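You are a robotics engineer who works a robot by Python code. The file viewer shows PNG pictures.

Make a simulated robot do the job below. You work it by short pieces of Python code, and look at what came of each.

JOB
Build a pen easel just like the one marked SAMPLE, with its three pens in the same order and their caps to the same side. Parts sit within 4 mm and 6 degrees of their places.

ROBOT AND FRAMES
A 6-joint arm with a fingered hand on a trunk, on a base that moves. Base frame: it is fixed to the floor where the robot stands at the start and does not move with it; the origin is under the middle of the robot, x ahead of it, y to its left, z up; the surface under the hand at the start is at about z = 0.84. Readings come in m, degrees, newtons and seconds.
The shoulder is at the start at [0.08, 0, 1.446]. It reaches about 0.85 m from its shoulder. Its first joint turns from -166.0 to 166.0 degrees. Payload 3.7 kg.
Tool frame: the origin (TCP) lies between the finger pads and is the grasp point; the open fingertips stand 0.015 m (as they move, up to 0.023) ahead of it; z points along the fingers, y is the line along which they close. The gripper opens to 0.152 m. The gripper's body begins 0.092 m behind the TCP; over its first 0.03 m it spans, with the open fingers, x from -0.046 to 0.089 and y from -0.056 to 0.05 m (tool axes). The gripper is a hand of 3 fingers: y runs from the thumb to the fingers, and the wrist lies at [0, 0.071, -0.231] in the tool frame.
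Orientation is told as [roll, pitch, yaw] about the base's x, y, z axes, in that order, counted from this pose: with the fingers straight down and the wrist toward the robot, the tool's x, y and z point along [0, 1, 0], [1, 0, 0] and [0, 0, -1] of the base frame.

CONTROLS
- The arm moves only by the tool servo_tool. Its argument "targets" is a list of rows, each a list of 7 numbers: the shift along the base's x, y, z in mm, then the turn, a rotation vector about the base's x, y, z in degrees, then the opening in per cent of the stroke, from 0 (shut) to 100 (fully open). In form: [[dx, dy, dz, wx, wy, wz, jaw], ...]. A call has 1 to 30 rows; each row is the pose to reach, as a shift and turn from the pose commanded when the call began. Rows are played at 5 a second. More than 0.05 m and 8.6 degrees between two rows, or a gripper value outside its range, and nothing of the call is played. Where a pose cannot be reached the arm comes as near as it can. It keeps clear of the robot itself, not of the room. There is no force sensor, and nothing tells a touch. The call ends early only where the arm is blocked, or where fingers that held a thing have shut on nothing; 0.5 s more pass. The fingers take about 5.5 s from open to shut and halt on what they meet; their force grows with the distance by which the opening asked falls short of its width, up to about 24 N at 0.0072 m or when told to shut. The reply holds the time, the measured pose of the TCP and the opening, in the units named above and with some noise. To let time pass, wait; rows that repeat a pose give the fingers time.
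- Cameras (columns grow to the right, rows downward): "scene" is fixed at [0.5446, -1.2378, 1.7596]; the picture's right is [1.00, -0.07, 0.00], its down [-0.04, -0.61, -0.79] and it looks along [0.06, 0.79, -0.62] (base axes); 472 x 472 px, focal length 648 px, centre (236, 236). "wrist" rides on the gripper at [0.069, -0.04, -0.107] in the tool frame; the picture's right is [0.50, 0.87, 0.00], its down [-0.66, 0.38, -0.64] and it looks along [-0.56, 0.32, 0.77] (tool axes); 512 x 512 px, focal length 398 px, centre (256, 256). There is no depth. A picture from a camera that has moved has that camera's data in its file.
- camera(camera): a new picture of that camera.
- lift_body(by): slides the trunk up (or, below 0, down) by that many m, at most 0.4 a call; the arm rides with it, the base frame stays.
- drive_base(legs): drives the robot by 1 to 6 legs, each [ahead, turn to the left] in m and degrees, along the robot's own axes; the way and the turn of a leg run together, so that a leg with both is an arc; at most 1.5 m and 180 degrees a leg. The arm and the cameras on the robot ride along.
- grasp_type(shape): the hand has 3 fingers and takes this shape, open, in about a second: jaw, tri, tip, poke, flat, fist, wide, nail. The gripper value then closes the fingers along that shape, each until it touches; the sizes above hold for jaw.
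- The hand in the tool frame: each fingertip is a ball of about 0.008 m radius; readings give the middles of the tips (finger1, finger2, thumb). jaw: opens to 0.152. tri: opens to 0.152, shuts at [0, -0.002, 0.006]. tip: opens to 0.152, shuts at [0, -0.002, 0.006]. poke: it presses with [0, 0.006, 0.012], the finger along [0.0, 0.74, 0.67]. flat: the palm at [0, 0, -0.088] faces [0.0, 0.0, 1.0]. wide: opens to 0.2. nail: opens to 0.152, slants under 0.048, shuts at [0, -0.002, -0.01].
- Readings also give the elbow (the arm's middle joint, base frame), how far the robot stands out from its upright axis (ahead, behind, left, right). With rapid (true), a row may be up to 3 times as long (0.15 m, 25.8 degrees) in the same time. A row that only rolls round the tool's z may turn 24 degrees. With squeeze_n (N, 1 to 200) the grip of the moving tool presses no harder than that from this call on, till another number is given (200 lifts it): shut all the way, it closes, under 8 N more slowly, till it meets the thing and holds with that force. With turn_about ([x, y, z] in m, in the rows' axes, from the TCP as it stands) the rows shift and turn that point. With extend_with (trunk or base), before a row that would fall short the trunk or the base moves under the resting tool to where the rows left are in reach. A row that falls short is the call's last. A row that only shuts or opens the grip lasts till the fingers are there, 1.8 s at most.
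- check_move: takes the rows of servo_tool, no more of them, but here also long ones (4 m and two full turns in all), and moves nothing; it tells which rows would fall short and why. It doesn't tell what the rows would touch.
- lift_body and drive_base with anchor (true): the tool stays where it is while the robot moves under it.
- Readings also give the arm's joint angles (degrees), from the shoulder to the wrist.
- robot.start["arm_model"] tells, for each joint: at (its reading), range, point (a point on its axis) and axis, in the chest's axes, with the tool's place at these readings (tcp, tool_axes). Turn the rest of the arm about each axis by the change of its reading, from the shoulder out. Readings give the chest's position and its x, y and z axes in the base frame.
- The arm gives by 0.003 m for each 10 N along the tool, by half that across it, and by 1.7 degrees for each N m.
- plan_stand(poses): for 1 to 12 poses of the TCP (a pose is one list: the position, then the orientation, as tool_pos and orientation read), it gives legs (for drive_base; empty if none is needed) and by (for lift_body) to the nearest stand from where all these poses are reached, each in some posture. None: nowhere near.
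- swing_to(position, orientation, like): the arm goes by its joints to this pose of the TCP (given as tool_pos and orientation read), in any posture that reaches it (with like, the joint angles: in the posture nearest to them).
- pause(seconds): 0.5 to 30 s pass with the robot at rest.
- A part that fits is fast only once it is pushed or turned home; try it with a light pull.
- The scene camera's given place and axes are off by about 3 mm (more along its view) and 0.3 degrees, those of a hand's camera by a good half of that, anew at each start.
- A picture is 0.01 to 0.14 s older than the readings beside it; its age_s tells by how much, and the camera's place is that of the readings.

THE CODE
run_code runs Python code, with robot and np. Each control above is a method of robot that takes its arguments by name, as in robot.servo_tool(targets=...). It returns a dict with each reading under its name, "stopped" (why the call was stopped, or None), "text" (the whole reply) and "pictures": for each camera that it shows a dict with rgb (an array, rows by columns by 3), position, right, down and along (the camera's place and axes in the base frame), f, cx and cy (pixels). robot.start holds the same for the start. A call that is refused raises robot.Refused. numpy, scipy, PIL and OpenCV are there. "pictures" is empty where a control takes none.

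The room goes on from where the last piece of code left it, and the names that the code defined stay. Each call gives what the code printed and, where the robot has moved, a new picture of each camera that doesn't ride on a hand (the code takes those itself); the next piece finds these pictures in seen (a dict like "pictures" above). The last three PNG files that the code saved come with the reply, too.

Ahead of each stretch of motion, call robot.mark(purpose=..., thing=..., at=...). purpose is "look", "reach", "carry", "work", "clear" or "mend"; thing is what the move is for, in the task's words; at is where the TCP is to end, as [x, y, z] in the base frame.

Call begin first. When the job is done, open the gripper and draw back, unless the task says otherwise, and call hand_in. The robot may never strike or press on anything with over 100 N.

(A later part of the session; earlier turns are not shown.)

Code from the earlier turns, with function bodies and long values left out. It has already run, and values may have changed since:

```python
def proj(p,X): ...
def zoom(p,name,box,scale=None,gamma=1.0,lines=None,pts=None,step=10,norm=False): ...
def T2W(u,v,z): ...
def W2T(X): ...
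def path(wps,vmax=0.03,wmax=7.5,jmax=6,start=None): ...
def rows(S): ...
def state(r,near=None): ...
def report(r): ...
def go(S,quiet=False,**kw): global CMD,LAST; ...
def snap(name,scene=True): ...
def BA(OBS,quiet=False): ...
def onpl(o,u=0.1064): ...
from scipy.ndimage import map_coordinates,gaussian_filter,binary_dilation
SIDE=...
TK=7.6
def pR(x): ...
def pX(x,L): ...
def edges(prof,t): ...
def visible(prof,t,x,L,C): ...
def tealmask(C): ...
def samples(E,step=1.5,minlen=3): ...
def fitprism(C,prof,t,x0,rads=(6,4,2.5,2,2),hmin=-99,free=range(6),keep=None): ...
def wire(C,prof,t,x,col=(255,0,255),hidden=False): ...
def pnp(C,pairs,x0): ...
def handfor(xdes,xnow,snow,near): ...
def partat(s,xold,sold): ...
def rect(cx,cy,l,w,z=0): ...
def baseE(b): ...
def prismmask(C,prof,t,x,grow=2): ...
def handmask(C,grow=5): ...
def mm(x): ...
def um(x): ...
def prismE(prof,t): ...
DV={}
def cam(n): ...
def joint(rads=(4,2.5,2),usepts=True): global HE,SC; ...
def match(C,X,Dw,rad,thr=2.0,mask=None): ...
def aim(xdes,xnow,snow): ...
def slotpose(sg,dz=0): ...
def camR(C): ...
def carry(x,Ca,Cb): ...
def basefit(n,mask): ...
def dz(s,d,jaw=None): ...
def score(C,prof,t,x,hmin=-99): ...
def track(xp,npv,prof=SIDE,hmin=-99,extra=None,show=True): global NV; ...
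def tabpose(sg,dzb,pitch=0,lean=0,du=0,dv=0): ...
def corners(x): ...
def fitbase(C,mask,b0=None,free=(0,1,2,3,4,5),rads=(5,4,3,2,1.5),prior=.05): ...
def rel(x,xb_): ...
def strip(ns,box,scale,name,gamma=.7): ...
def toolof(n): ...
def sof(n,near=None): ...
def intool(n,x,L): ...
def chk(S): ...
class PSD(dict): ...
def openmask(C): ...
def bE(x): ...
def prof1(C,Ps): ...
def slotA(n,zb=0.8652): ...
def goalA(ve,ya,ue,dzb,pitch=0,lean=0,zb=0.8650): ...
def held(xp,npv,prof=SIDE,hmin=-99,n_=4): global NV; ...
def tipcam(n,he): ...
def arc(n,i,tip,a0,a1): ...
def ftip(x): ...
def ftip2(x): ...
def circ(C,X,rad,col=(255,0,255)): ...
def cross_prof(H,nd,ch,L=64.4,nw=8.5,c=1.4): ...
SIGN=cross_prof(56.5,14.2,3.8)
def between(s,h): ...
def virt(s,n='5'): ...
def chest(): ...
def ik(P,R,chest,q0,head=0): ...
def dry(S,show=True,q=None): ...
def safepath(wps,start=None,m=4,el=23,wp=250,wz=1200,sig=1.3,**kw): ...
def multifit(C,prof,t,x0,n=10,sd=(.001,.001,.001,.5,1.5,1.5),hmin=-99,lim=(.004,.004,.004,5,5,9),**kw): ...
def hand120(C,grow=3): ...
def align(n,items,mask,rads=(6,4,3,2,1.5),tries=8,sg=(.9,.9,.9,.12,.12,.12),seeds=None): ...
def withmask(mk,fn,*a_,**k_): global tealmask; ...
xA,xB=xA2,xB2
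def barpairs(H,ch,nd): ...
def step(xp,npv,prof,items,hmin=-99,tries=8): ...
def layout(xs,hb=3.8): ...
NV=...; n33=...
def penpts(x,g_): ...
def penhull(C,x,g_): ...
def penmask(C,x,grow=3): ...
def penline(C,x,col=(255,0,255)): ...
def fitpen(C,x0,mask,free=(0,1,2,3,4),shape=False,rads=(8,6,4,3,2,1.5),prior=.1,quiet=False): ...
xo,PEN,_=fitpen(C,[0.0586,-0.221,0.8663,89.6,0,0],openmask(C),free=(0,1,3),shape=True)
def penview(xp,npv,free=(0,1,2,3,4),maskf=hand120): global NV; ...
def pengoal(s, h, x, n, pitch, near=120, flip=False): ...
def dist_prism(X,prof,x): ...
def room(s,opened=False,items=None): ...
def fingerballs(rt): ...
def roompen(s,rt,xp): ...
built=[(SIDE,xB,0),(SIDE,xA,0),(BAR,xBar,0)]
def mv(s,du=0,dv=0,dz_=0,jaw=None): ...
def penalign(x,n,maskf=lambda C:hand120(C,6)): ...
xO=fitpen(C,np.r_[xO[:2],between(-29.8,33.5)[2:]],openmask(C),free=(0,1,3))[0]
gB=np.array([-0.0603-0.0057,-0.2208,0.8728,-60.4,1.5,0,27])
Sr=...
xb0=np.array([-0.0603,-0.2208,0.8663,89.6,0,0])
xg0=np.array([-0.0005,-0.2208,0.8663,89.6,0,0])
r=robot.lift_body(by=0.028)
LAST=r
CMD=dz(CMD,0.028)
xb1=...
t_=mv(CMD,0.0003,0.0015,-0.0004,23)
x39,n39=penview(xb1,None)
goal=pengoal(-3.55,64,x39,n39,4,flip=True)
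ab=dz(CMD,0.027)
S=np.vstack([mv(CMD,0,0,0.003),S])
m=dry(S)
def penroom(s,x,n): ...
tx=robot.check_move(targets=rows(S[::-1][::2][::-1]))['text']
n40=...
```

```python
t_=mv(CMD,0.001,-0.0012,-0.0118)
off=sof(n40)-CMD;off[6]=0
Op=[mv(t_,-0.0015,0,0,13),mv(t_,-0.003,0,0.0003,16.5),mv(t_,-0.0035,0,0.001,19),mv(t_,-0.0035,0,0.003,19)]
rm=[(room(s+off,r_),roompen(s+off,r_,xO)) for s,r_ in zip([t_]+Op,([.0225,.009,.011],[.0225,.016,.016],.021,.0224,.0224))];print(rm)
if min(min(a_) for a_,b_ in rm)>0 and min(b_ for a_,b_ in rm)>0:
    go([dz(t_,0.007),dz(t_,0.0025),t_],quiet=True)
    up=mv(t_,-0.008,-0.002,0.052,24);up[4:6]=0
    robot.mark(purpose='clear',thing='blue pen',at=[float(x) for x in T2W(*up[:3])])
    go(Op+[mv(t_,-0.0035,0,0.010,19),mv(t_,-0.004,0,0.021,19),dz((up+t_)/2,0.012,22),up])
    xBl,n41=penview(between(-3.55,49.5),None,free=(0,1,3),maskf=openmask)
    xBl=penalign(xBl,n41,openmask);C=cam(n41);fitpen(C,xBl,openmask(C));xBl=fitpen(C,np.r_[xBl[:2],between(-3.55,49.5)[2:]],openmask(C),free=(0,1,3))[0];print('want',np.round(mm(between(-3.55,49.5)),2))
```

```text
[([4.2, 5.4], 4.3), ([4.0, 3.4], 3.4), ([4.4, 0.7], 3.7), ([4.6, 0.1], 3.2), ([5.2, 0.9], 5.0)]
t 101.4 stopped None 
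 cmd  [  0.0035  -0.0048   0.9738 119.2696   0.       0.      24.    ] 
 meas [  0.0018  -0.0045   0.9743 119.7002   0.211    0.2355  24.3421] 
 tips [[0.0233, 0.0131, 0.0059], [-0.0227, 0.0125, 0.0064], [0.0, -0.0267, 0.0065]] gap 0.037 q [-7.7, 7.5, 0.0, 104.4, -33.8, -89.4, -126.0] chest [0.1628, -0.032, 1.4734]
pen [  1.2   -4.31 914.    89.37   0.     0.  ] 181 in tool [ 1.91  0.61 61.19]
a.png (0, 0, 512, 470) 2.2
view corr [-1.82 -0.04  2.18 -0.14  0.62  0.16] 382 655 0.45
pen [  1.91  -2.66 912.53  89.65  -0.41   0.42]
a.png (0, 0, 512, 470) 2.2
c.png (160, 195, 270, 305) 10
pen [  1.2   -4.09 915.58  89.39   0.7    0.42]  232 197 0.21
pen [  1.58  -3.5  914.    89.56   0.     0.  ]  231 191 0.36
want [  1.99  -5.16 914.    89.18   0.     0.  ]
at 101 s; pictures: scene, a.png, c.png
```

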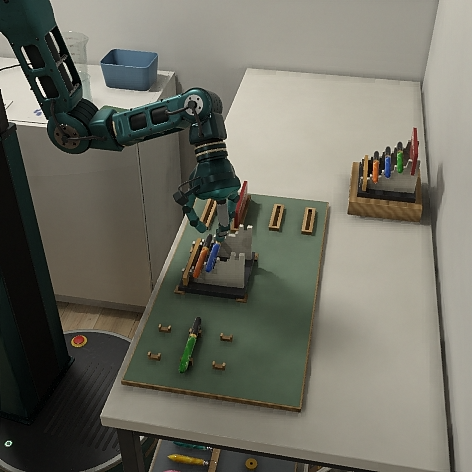

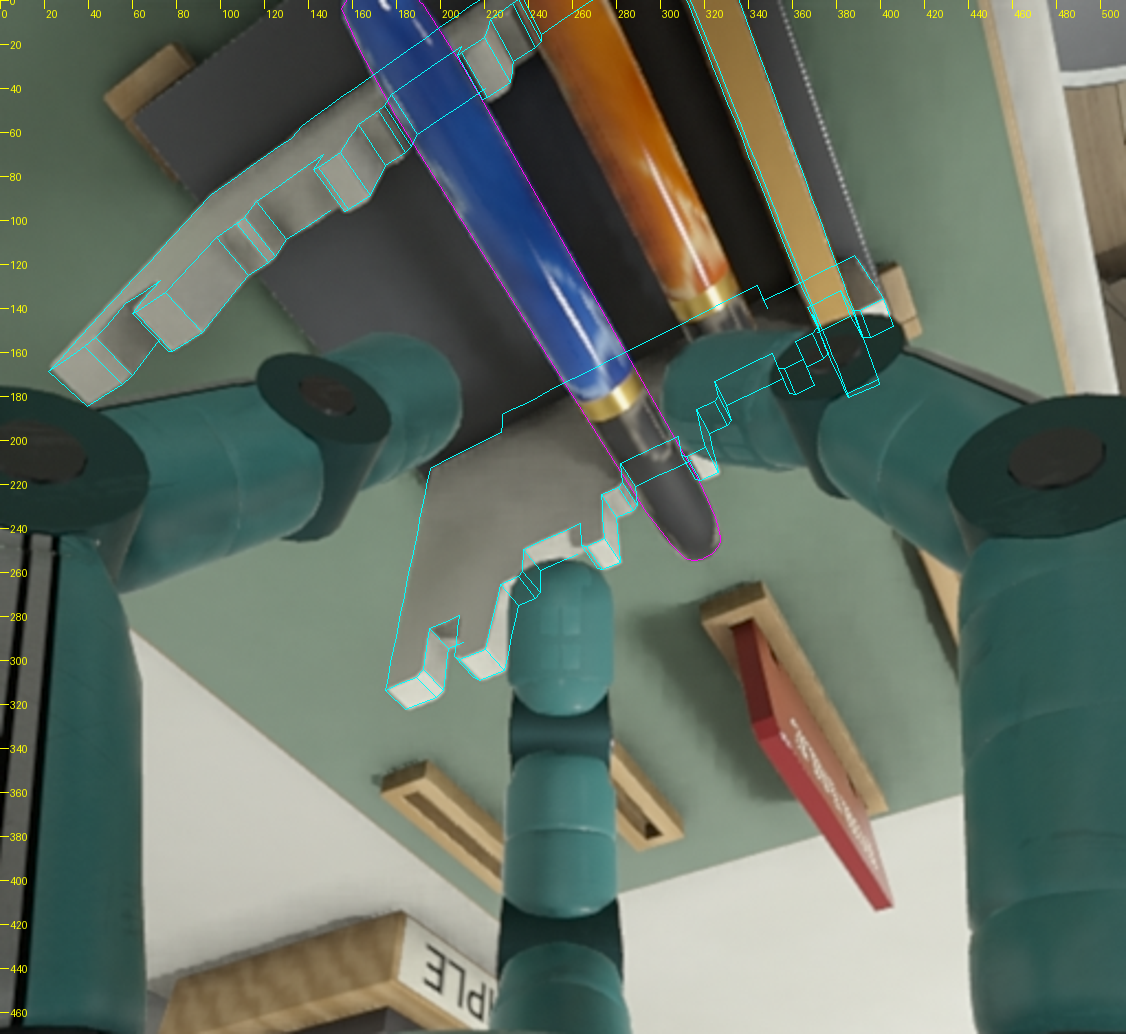

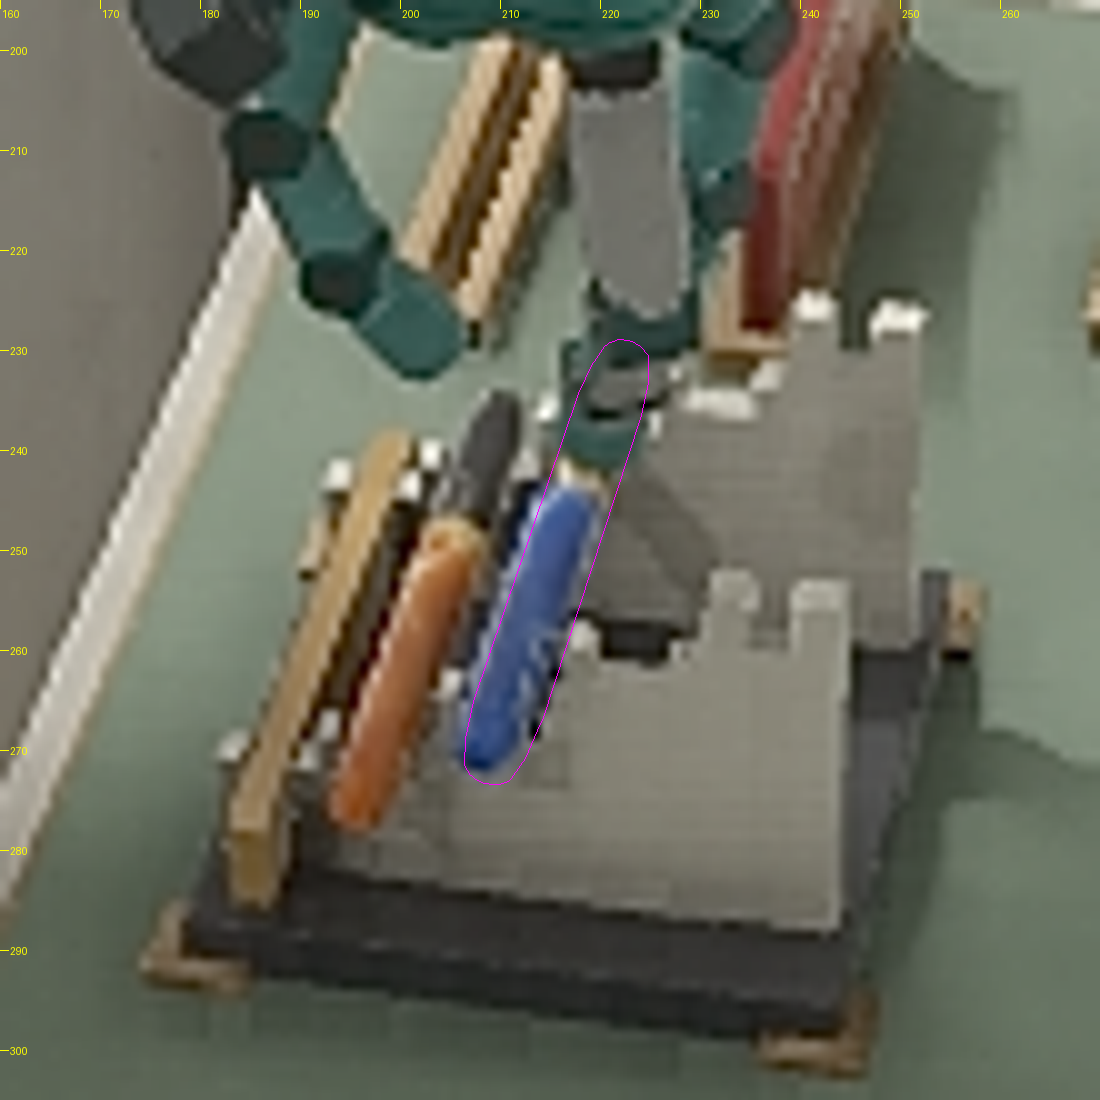

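```python
PENS=[xO,xBl]
gG=np.array([-0.0003+0.0075,-0.2205,0.8728,119.6,0,0,27])
S=path([[0.002,-0.07,0.978,119.6,0,0,27],[0.005,-0.17,0.955,119.6,0,0,27],mv(gG,0,0.004,0.04),dz(gG,0.02),gG],vmax=0.026);m=dry(S);print([min(room(s,.028)) for s in S])
assert m>1
robot.mark(purpose='reach',thing='green pen',at=[float(x) for x in T2W(*gG[:3])])
go(S)
xg1,n42=penview(xg0,None,free=(0,1,3),maskf=openmask);C=cam(n42);xf=fitpen(C,xg1,openmask(C))[0];print(intool(n42,xf,[0,0,0]))
```

```text
12 margins [26, 28, 30, 33, 32, 30, 28, 26, 25, 26, 28, 30] end [  25.   19.    0.   65.  -23.  -50. -142.]
[23.2, 26.9, 24.8, 26.4, 37.2, 51.0, 65.6, 79.3, 92.6, 103.4, 106.5, 106.6]
t 104.3 stopped None 
 cmd  [  0.0072  -0.2205   0.8728 119.6      0.       0.      27.    ] 
 meas [  0.0061  -0.2202   0.8724 119.6999   0.1615   0.3224  26.9737] 
 tips [[0.0247, 0.0139, 0.0064], [-0.0251, 0.0139, 0.0059], [0.0003, -0.0288, 0.0066]] gap 0.041 q [25.0, 19.3, 0.0, 65.0, -22.6, -50.1, -142.9] chest [0.1628, -0.0321, 1.4734]
pen [  -1.03 -221.53  866.3    89.55    0.      0.  ] 241 in tool [7.8  3.09 5.8 ]
a.png (0, 0, 512, 470) 2.2
pen [  -0.94 -221.42  865.95   89.49    0.25    0.  ]  298 248 0.17
[7.67 3.14 6.15]
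at 104 s; pictures: scene, a.png
```

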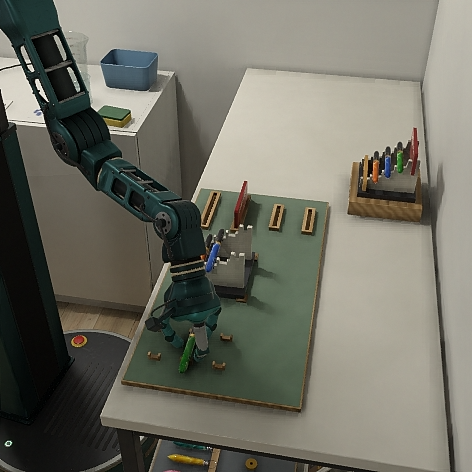

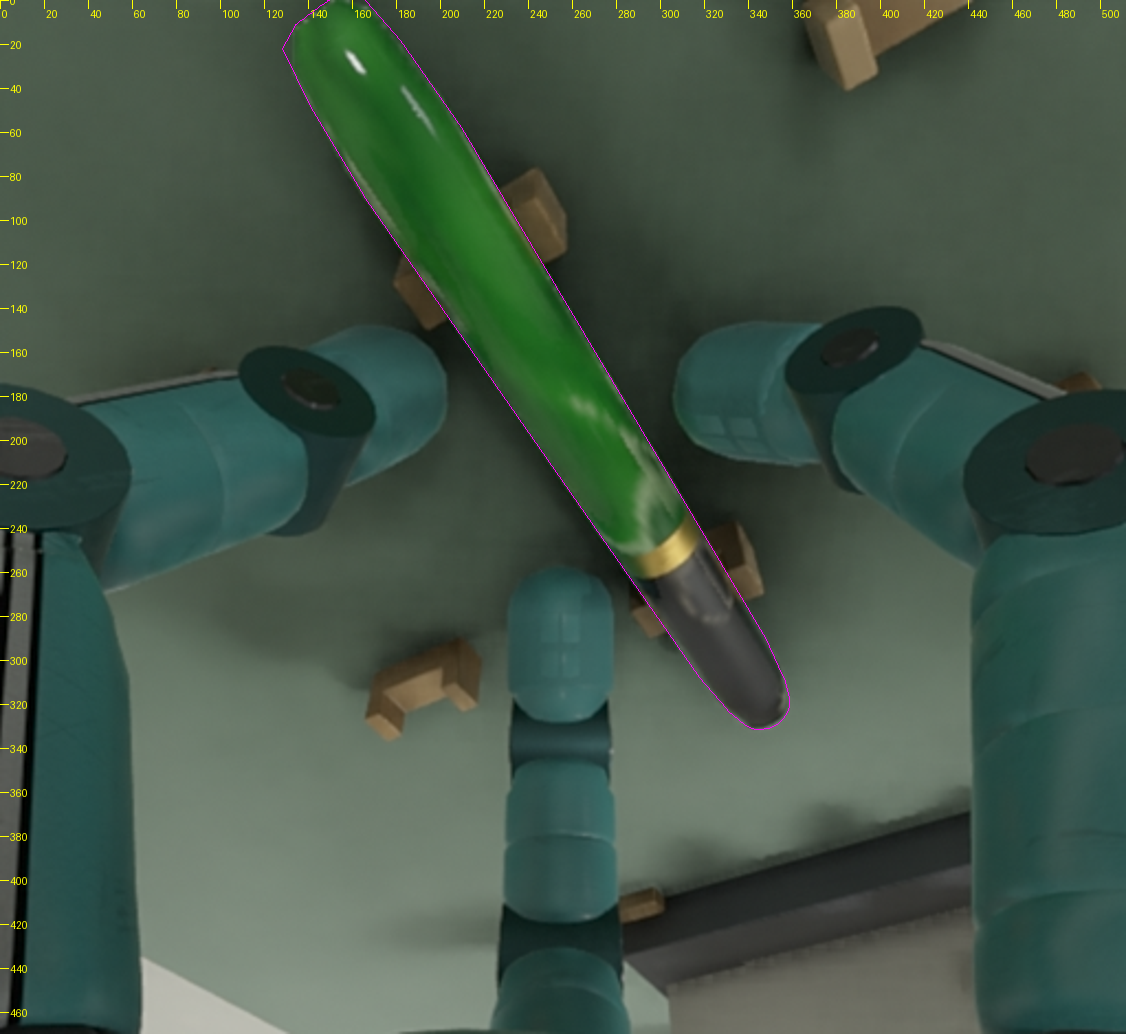

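```python
t_=mv(CMD,-0.0006,-0.002,0.0006,23)
go([t_,dz(t_,0,0)],squeeze_n=8)
x43,n43=penview(xg1,None)
for pt in(0,4,8,12):
    g_=pengoal(22.6,68,x43,n43,pt);o_=mv(g_,-0.0025,0,0.001)
    print(pt,np.round(g_,4),room(g_,[.0225,.009,.011]),roompen(g_,[.0225,.009,.011],xBl),room(o_,.0224),roompen(o_,.0224,xBl))
```

```text
t 106.9 stopped None 
 cmd  [  0.0066  -0.2225   0.8734 119.6      0.       0.       0.    ] 
 meas [  0.0073  -0.2222   0.8736 119.7002   0.211    0.2355   9.0132] 
 tips [[0.0184, 0.0104, 0.0062], [-0.0074, 0.0054, 0.0063], [-0.0002, -0.0097, 0.0037]] gap 0.0137 q [25.1, 19.3, 0.0, 65.3, -22.4, -50.2, -143.1] chest [0.1643, -0.0322, 1.4732]
pen [  -0.64 -223.52  866.85   89.72    0.03    0.  ] 199 in tool [8.51 2.63 6.49]
a.png (0, 0, 512, 470) 2.2
0 [  0.0369  -0.0035   0.939  119.1966  -0.       0.3088   0.    ] [7.3, 6.2] 7.3 [1.8, -0.5] 6.9
4 [  0.0364  -0.0035   0.9396 119.2162   4.       0.2507   0.    ] [8.1, 7.0] 6.5 [2.3, 0.3] 6.1
8 [  0.0359  -0.0035   0.9401 119.2318   8.       0.1935   0.    ] [8.9, 7.9] 5.7 [3.3, 0.9] 5.3
12 [  0.0353  -0.0034   0.9406 119.2435  12.       0.1367   0.    ] [9.8, 8.8] 5.1 [4.2, 1.7] 4.5
at 107 s; pictures: scene, a.png
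```

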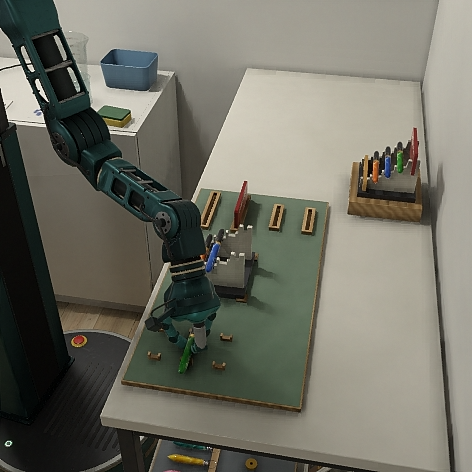

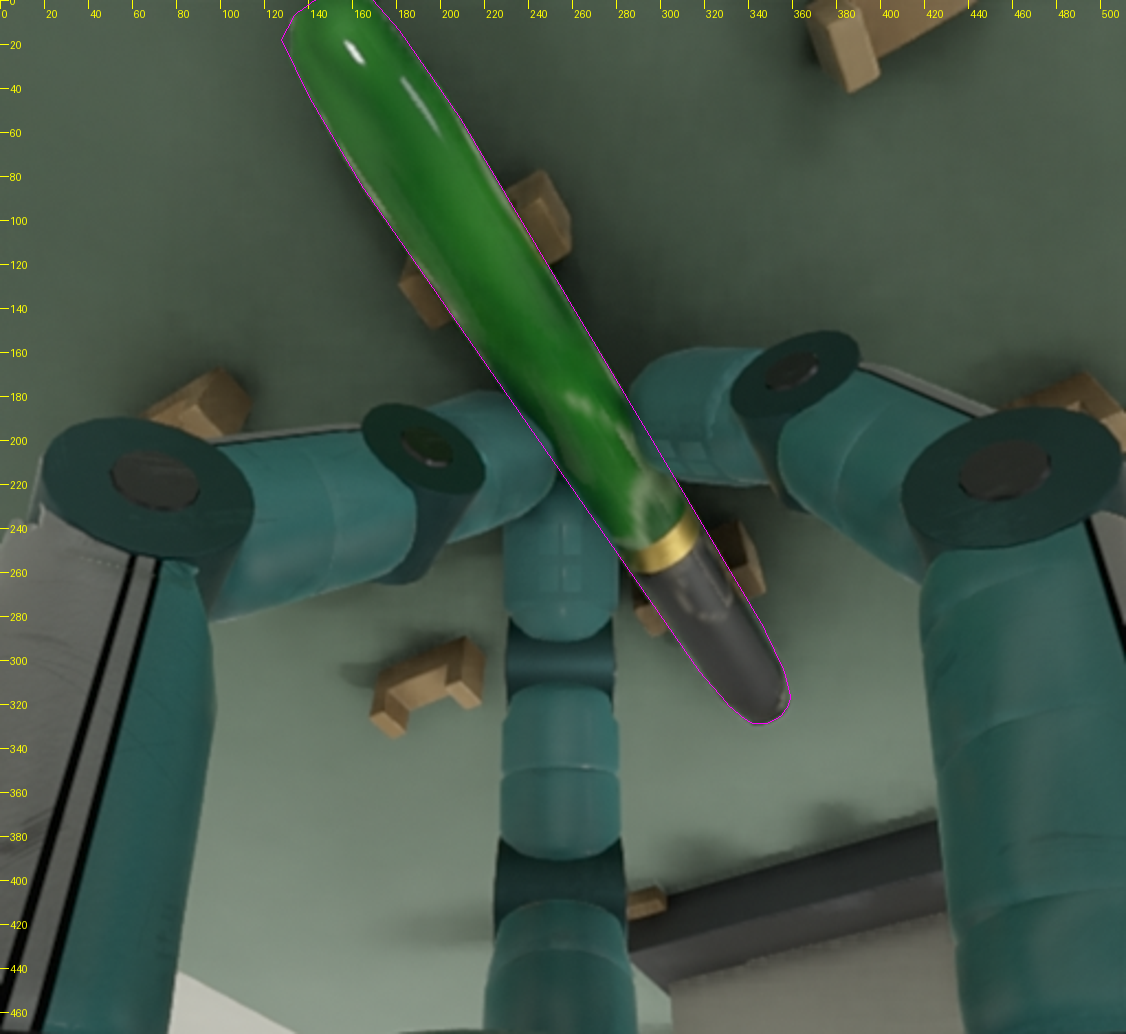

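```python
goal=pengoal(22.6,80,x43,n43,10);goal[0]-=0.0005;goal[1]-=0.0005
Sa=np.array([dz(CMD,0.004),dz(CMD,0.012)])
S=np.vstack([Sa,path([[0.008,-0.214,0.915,119.6,1,0,0],[0.02,-0.15,0.98,119.4,6,0,0],[0.03,-0.06,0.992,119.3,9.5,0,0],dz(goal,0.033)-[0.001,.003,0,0,0,0,0],dz(goal,0.016),goal],start=Sa[-1],vmax=0.022)]);m=dry(S)
r1=[min(room(s,[.021,.01,.011])) for s in S];r2=[penroom(s,x43,n43) for s in S];print(r1,r2)
assert m>1 and min(r1)>8 and min(r2)>3
robot.mark(purpose='carry',thing='green pen',at=[float(x) for x in T2W(goal[0],goal[1],goal[2]-0.012)])
go(S);x44,n44=penview(x43,n43);x44=penalign(x44,n44);print('want',np.round(mm(between(22.6,80)),2))
```

```text
17 margins [29, 28, 27, 26, 26, 26, 28, 29, 32, 35, 38, 37, 35, 34, 33, 37, 39] end [  -8.    6.    0.  100.  -35.  -76. -116.]
[116.7, 116.7, 114.3, 107.7, 99.3, 91.9, 85.8, 78.8, 66.5, 51.1, 36.4, 27.6, 26.7, 25.9, 32.3, 21.6, 15.4] [99, 99, 97, 90, 80, 67, 56, 47, 35, 31, 32, 32, 31, 29, 24, 10, 7]
t 110.8 stopped None 
 cmd  [  0.0351  -0.004    0.9524 119.226   10.       0.1629   0.    ] 
 meas [  0.0343  -0.0034   0.9518 119.5054  10.0807   0.6242   8.0921] 
 tips [[0.0187, 0.0117, 0.0068], [-0.0072, 0.0042, 0.0062], [-0.0003, -0.0098, 0.0042]] gap 0.0123 q [-7.4, 5.5, 0.0, 99.8, -34.6, -75.9, -116.6] chest [0.1638, -0.0322, 1.4732]
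pen [ 29.89  -6.09 940.03  91.96  -4.32  -9.74] 198 in tool [ 8.04  2.38 10.  ]
a.png (0, 0, 512, 470) 2.2
view corr [-3.06  2.11  2.14  0.62  1.28  0.46] 279 422 0.33
pen [ 30.76  -4.59 939.28  92.36  -4.4   -8.33]
a.png (0, 0, 512, 470) 2.2
c.png (160, 195, 270, 305) 10
want [ 28.18  -5.34 944.46  89.15   0.     0.  ]
at 111 s; pictures: scene, a.png, c.png
```

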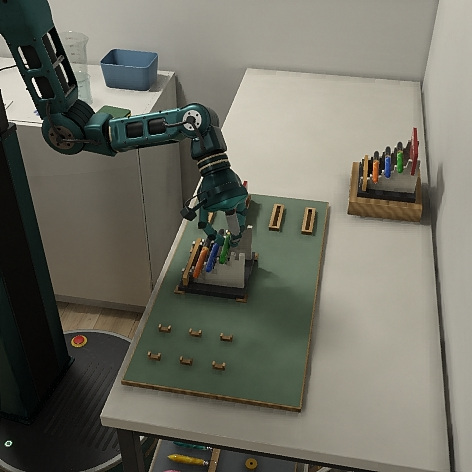

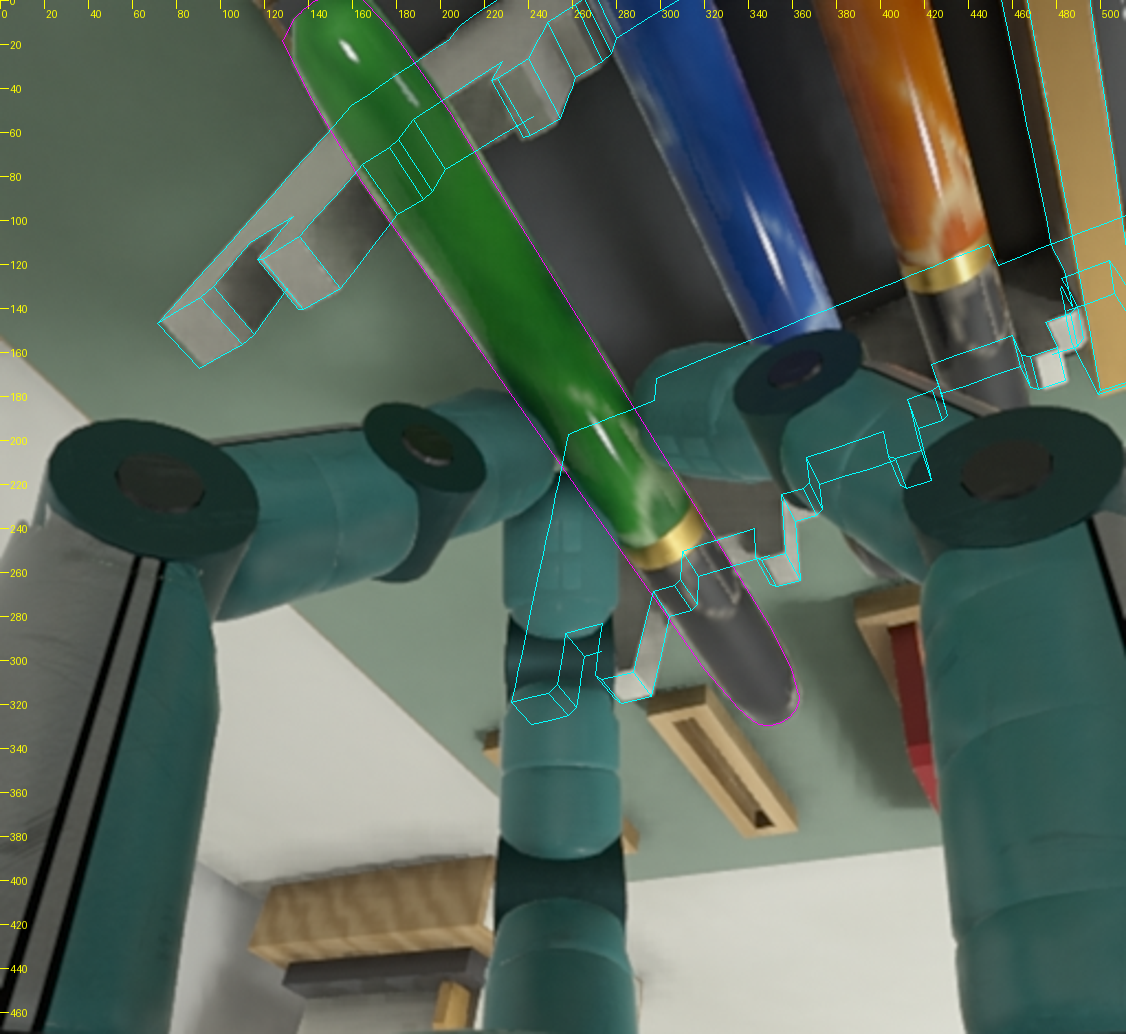

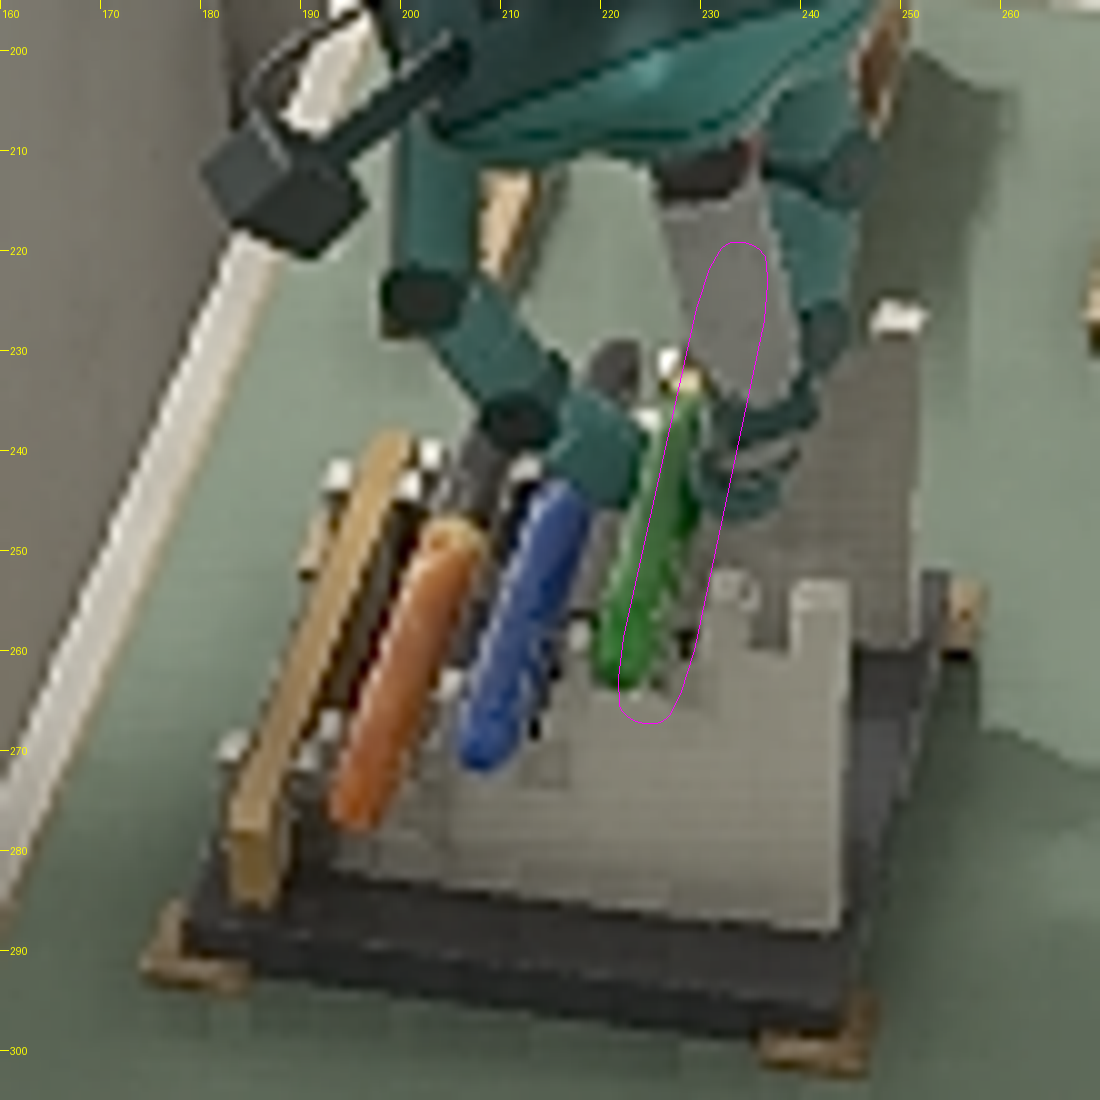

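```python
DV[n44]=np.zeros(6);C=cam(n44);xp=carry(x43,cam(n43),C);print('pred',np.round(mm(xp),2))
x44=fitpen(C,xp,hand120(C),free=(0,3),rads=(3,2,1.5))[0]
mk=hand120(C,6)|penmask(C,x44,4)|penmask(C,xO,5)|penmask(C,xBl,5)
xB3=withmask(mk,multifit,C,SIDE,TK,xB,hmin=0,n=12,free=(0,1,2,3,5),sd=(.001,.001,.001,.3,0,.5));xA3=withmask(mk,multifit,C,SIDE,TK,xA,hmin=0,n=12,free=(0,1,2),sd=(.001,.001,.001,0,0,0))
CS=cam('S'+n44);mS=penmask(CS,x44,1)|penmask(CS,xO,1)|penmask(CS,xBl,1)
withmask(mS,multifit,CS,SIDE,TK,xB,hmin=0,n=1,free=(0,1,3,5));withmask(np.zeros_like(mS),multifit,cam('S26'),SIDE,TK,xB,hmin=0,n=1,free=(0,1,3,5))
zoom(C,'a.png',(0,0,512,470),2.2,0.8,lines=penline(C,x44)+wire(C,SIDE,TK,xB3,(0,255,255))+wire(C,SIDE,TK,xA3,(0,255,255)),step=20)
zoom(CS,'c.png',(160,195,270,305),10,.7,lines=penline(CS,x44)+wire(CS,SIDE,TK,xB3,(0,255,255)))
print(W2T(pX(xB3,[22.6,0,65.6])),W2T(pX(xA3,[22.6,0,65.6])))
```

```text
pred [ 28.74  -6.14 943.39  89.34  -0.46  -9.74]
pen [ 28.13  -6.14 943.39  89.93  -0.46  -9.74]  244 171 0.51
multifit 144 [  5.3  -50.97 863.76  -0.94   0.03  -0.1 ]
multifit 68 [  6.21  40.83 862.42  -0.34   0.12   0.4 ]
multifit 290 [  4.63 -49.61 864.79  -0.46   0.03   0.57]
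multifit 508 [  5.21 -50.51 864.79   0.24   0.03   0.85]
a.png (0, 0, 512, 470) 2.2
c.png (160, 195, 270, 305) 10
[ 0.0279 -0.0512  0.9294] [0.0289 0.0402 0.928 ]
at 111 s; pictures: a.png, c.png
```

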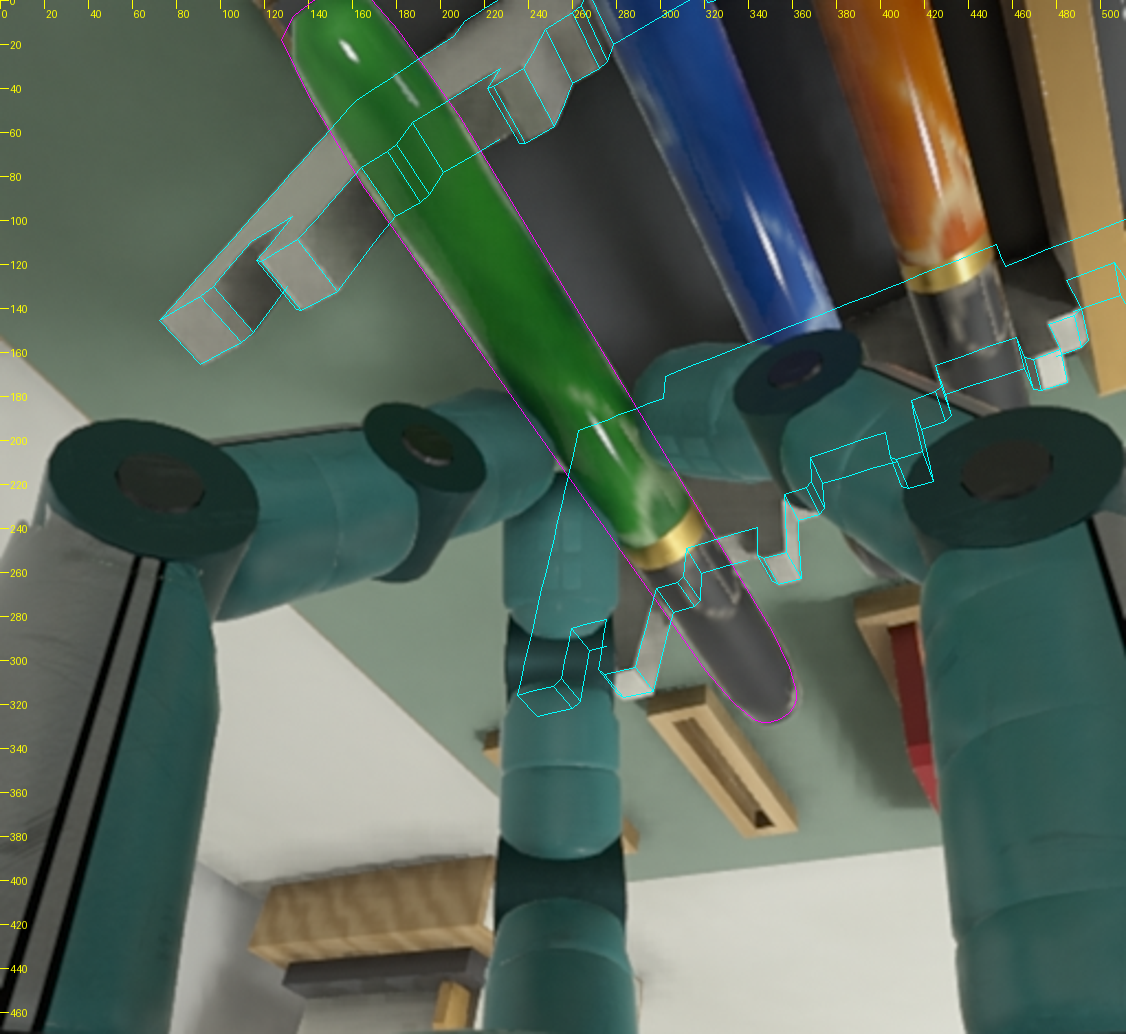

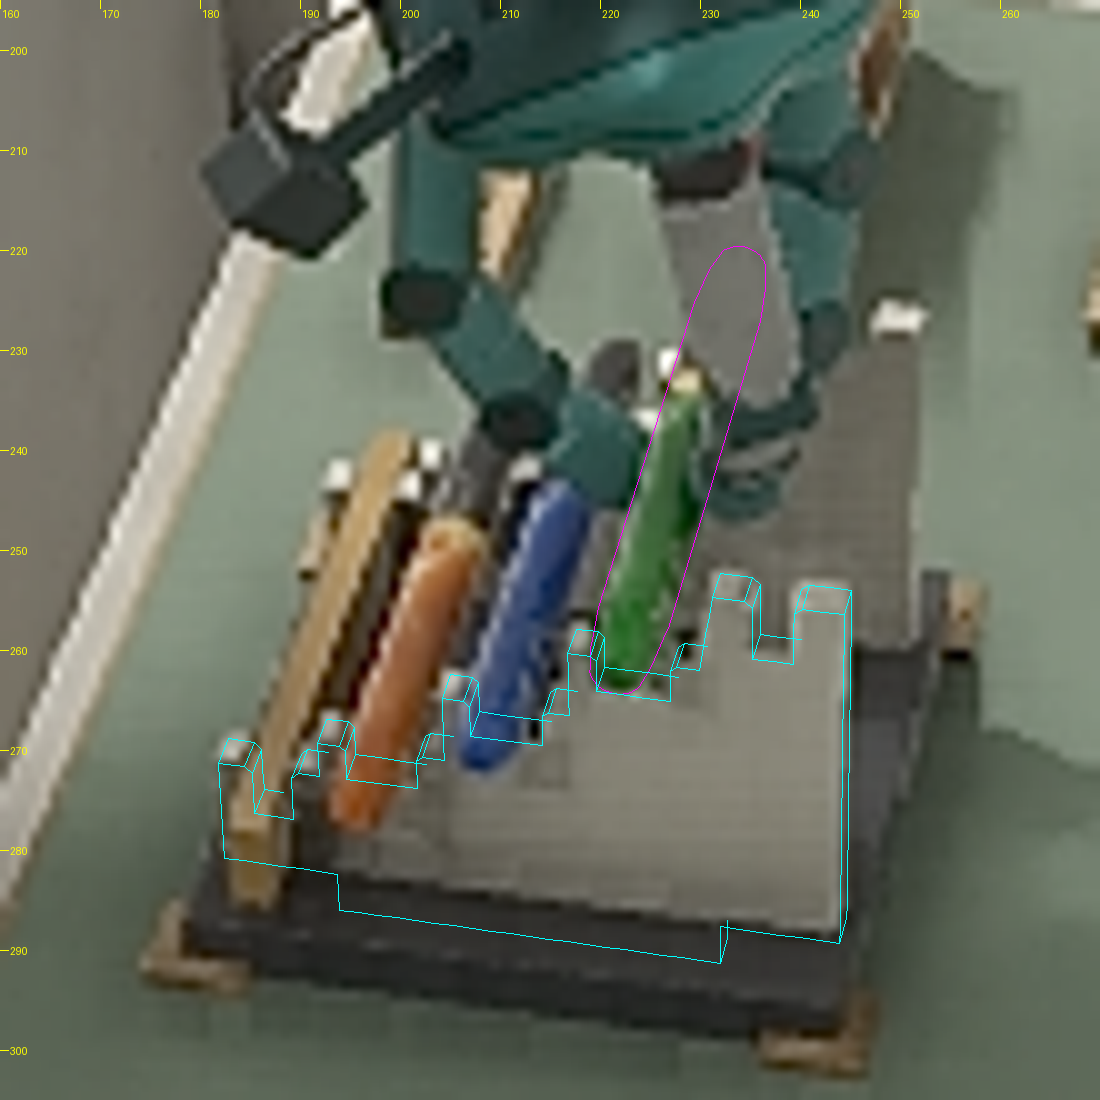

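```python
t_=mv(CMD,0.0,0.0,-0.0122);t_[3]-=0.4
off=sof(n44)-CMD;off[6]=0
Op=[mv(t_,-0.0008,0,0,13),mv(t_,-0.002,0,0.0003,16.5),mv(t_,-0.003,0,0.001,19),mv(t_,-0.0035,0,0.003,19)]
rm=[(room(s+off,r_,[(SIDE,xB3),(SIDE,xA3)]),roompen(s+off,r_,xBl)) for s,r_ in zip([t_]+Op,([.0225,.009,.011],[.0225,.016,.016],.021,.0224,.0224))];print(rm)
assert min(min(a_) for a_,b_ in rm)>0 and min(b_ for a_,b_ in rm)>0
go([dz(t_,0.007),dz(t_,0.0025),t_],quiet=True)
up=mv(t_,-0.010,0.002,0.052,22);up[4:6]=[5,0]
robot.mark(purpose='clear',thing='green pen',at=[float(x) for x in T2W(*up[:3])])
go(Op+[mv(t_,-0.0045,0,0.010,19),mv(t_,-0.006,0,0.021,19),mv((up+t_)/2,-0.003,0,0.012,22),up])
xG,n45=penview(between(22.6,65.7),None,free=(0,1,3),maskf=openmask);print('want',np.round(mm(between(22.6,65.7)),2))
zoom(cam('S'+n45),'c.png',(160,195,270,305),10,.7)
```

```text
[([9.1, 10.0], 4.8), ([6.6, 6.3], 4.3), ([3.9, 3.6], 4.9), ([3.5, 3.0], 3.8), ([4.5, 4.0], 5.3)]
t 114.2 stopped None 
 cmd  [  0.0251  -0.002    0.9922 118.826    5.       0.      22.    ] 
 meas [  0.0254  -0.0014   0.9917 119.4081   5.2229   0.3003  22.3684] 
 tips [[0.0214, 0.0113, 0.0061], [-0.0227, 0.0137, 0.0056], [0.0004, -0.0243, 0.0052]] gap 0.034 q [-8.2, 8.5, 0.0, 105.9, -34.1, -87.8, -123.9] chest [0.1626, -0.0311, 1.4742]
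pen [ 28.25  -5.34 930.16  89.55   0.     0.  ] 184 in tool [ 5.61 -4.83 61.01]
a.png (0, 0, 512, 470) 2.2
want [ 28.16  -5.27 930.16  89.16   0.     0.  ]
c.png (160, 195, 270, 305) 10
at 114 s; pictures: scene, a.png, c.png
```

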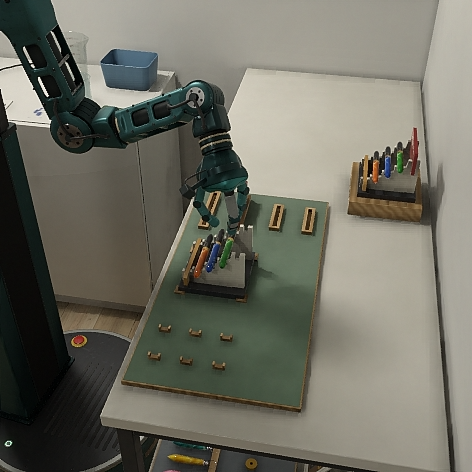

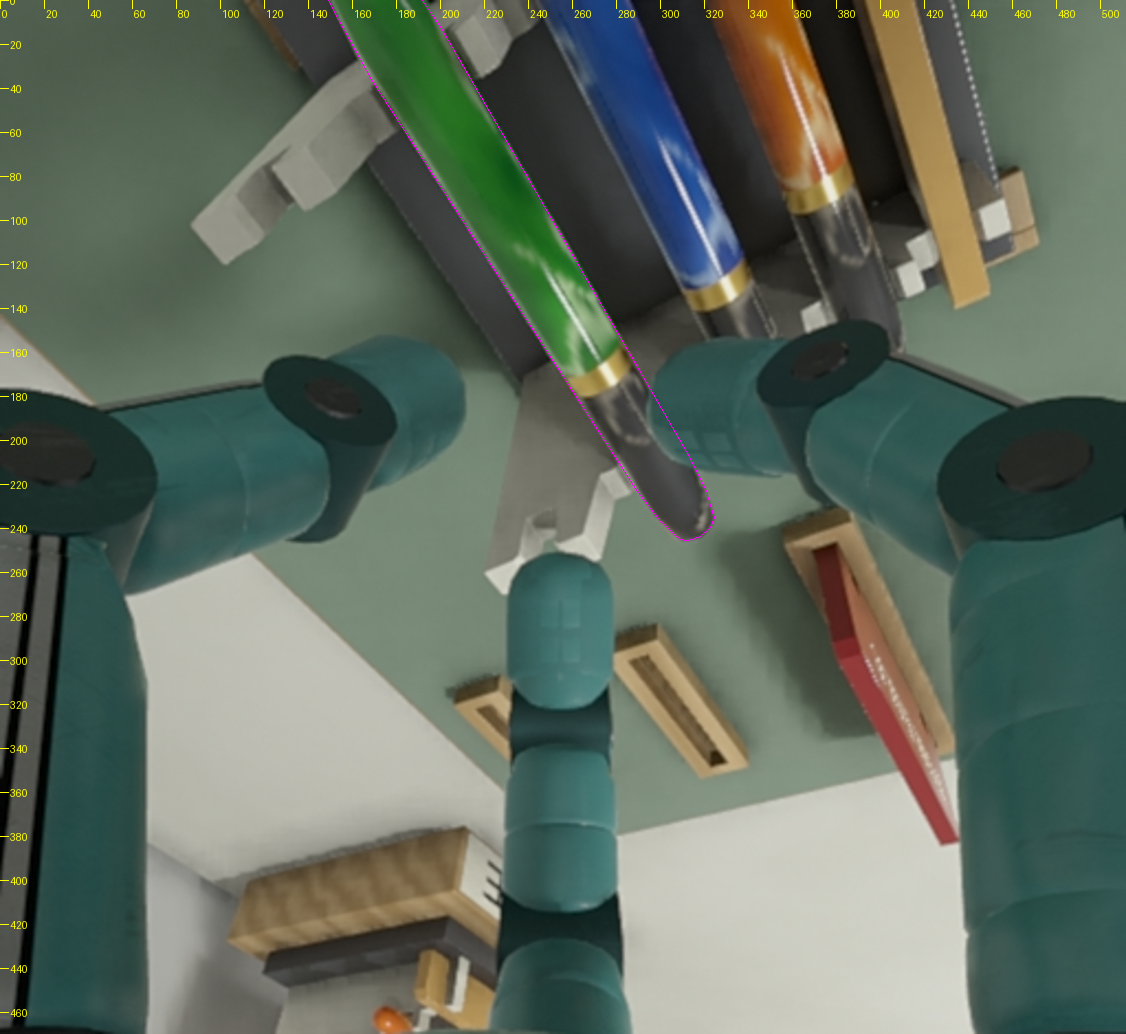

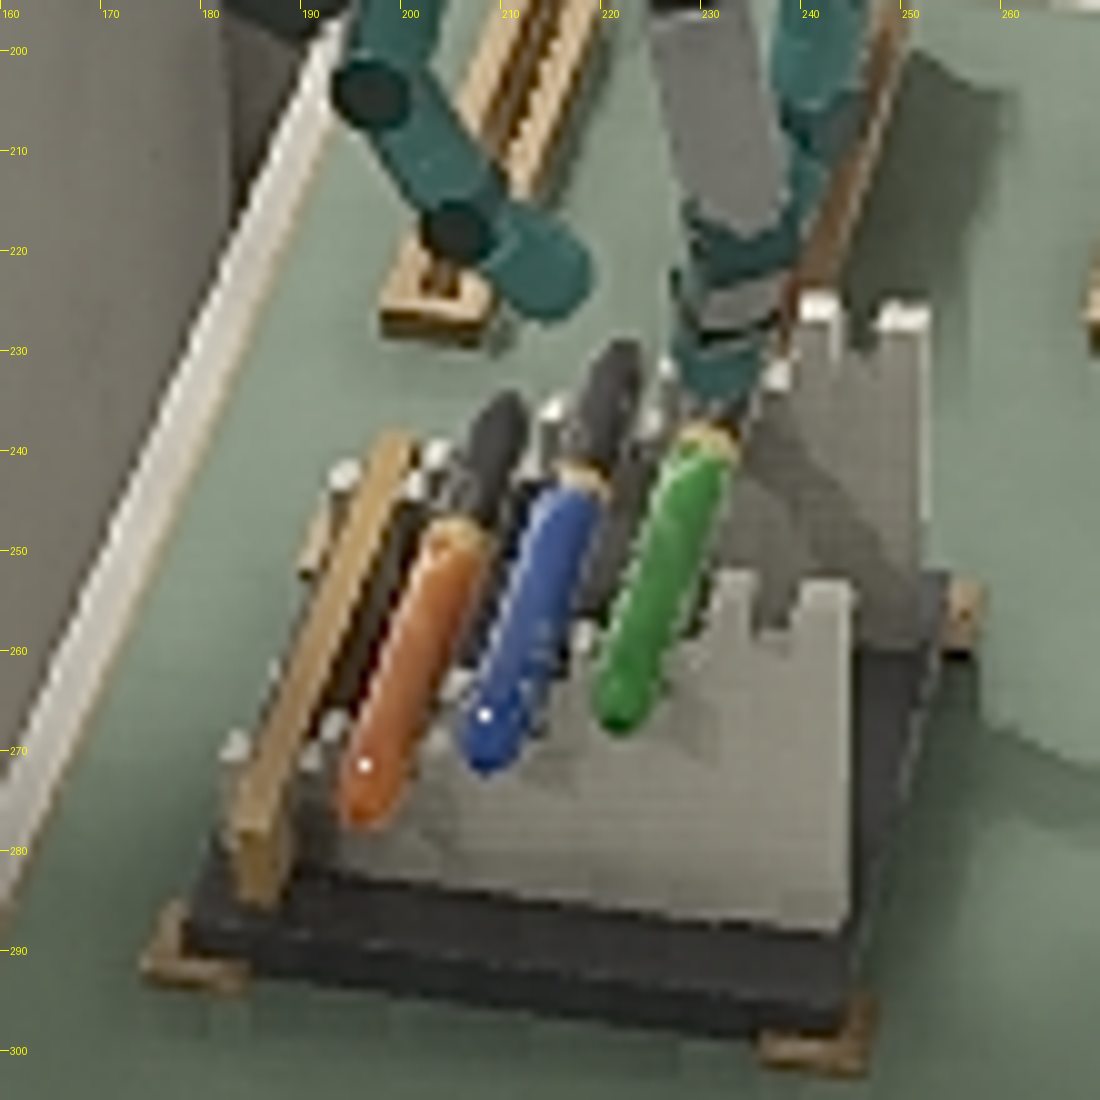

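```python
def band(C,x):
    o=pR(x).T@(C['position']-T2W(*x[:3]));d=o[1:]/np.linalg.norm(o[1:])*7.0;ss=np.arange(5,40,.05)
    q=proj(C,pX(x,np.c_[ss,np.full(len(ss),d[0]),np.full(len(ss),d[1])]));pr=np.stack([map_coordinates(C['rgb'][...,c_],[q[:,1]-.5,q[:,0]-.5],order=1) for c_ in range(3)],-1)
    yv=np.minimum(pr[:,0],pr[:,1])-pr[:,2];return round(float(ss[np.argmin(np.gradient(gaussian_filter(yv,6)))]),2)
print('reference',band(cam(n33),xo),band(cam(n42),xg1))
def pencheck(n):
    C=cam(n);out=[]
    for s_,h_ in((-29.8,33.5),(-3.55,49.5),(22.6,65.7)): out.append(band(C,between(s_,h_)))
    print(n,'ring edge',out)
PENS=[xO,xBl,xG];pencheck(n45);pencheck(n41)
C=cam(n45);mk=openmask(C)
for p_ in PENS: mk|=penmask(C,p_,5)
align(n45,built,mk,tries=6);pencheck(n45)
gS=np.array([0.0170+0.0062,0.2088,0.899,119.7,0,0,23])
S=path([[0.022,0.07,0.993,119.5,2,0,23],[0.023,0.17,0.975,119.7,0,0,23],mv(gS,0,-0.003,0.045),dz(gS,0.025),gS],vmax=0.026);m=dry(S);r1=[min(room(s,.026)) for s in S];print(r1)
assert m>1 and min(r1)>10
robot.mark(purpose='reach',thing='sign of the easel',at=[float(x) for x in T2W(*gS[:3])])
go(S);NV+=1;n46=str(NV);snap(n46)
x46=multifit(cam(n46),SIGN,TK,[0.017,0.2088,0.852,89.7,0,0],hmin=10.5,n=8,free=(0,1,2,3),sd=(.001,.001,.001,.3,0,0));print(intool(n46,x46,[0,0,41]))
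zoom(cam(n46),'a.png',(0,0,512,512),2,0.7,lines=wire(cam(n46),SIGN,TK,x46),step=20)
CS=cam('S'+n46);zoom(CS,'c.png',(165,210,265,305),11,.7,lines=sum([penline(CS,between(s_,h_)) for s_,h_ in((-29.8,33.5),(-3.55,49.5),(22.6,65.7))],[]))
```

```text
reference 19.85 19.55
45 ring edge [18.75, 21.65, 19.65]
41 ring edge [18.4, 21.35, 37.7]
view corr [-3.72  0.35  1.    0.27  0.85  0.44] 329 589 0.5
45 ring edge [18.4, 21.1, 19.05]
12 margins [25, 22, 20, 17, 16, 14, 14, 14, 15, 18, 22, 25] end [-39.  21.   0.  68. -40. -90. -89.]
[28.0, 30.9, 28.5, 31.9, 44.8, 62.0, 78.8, 94.2, 104.6, 107.8, 106.2, 106.1]
t 117.0 stopped None 
 cmd  [  0.0232   0.2088   0.899  119.7      0.       0.      23.    ] 
 meas [  0.0236   0.2102   0.8995 119.8996  -0.0629   0.3099  22.7632] 
 tips [[0.0218, 0.0125, 0.0059], [-0.0227, 0.0137, 0.0056], [0.0004, -0.0243, 0.0052]] gap 0.0346 q [-38.5, 21.0, 0.0, 68.3, -39.8, -90.0, -88.8] chest [0.1626, -0.0309, 1.4742]
multifit 218 [ 16.1  209.1  852.71  89.65   0.     0.  ]
[7.04 2.03 5.38]
a.png (0, 0, 512, 512) 2
c.png (165, 210, 265, 305) 11
at 117 s; pictures: scene, a.png, c.png
```

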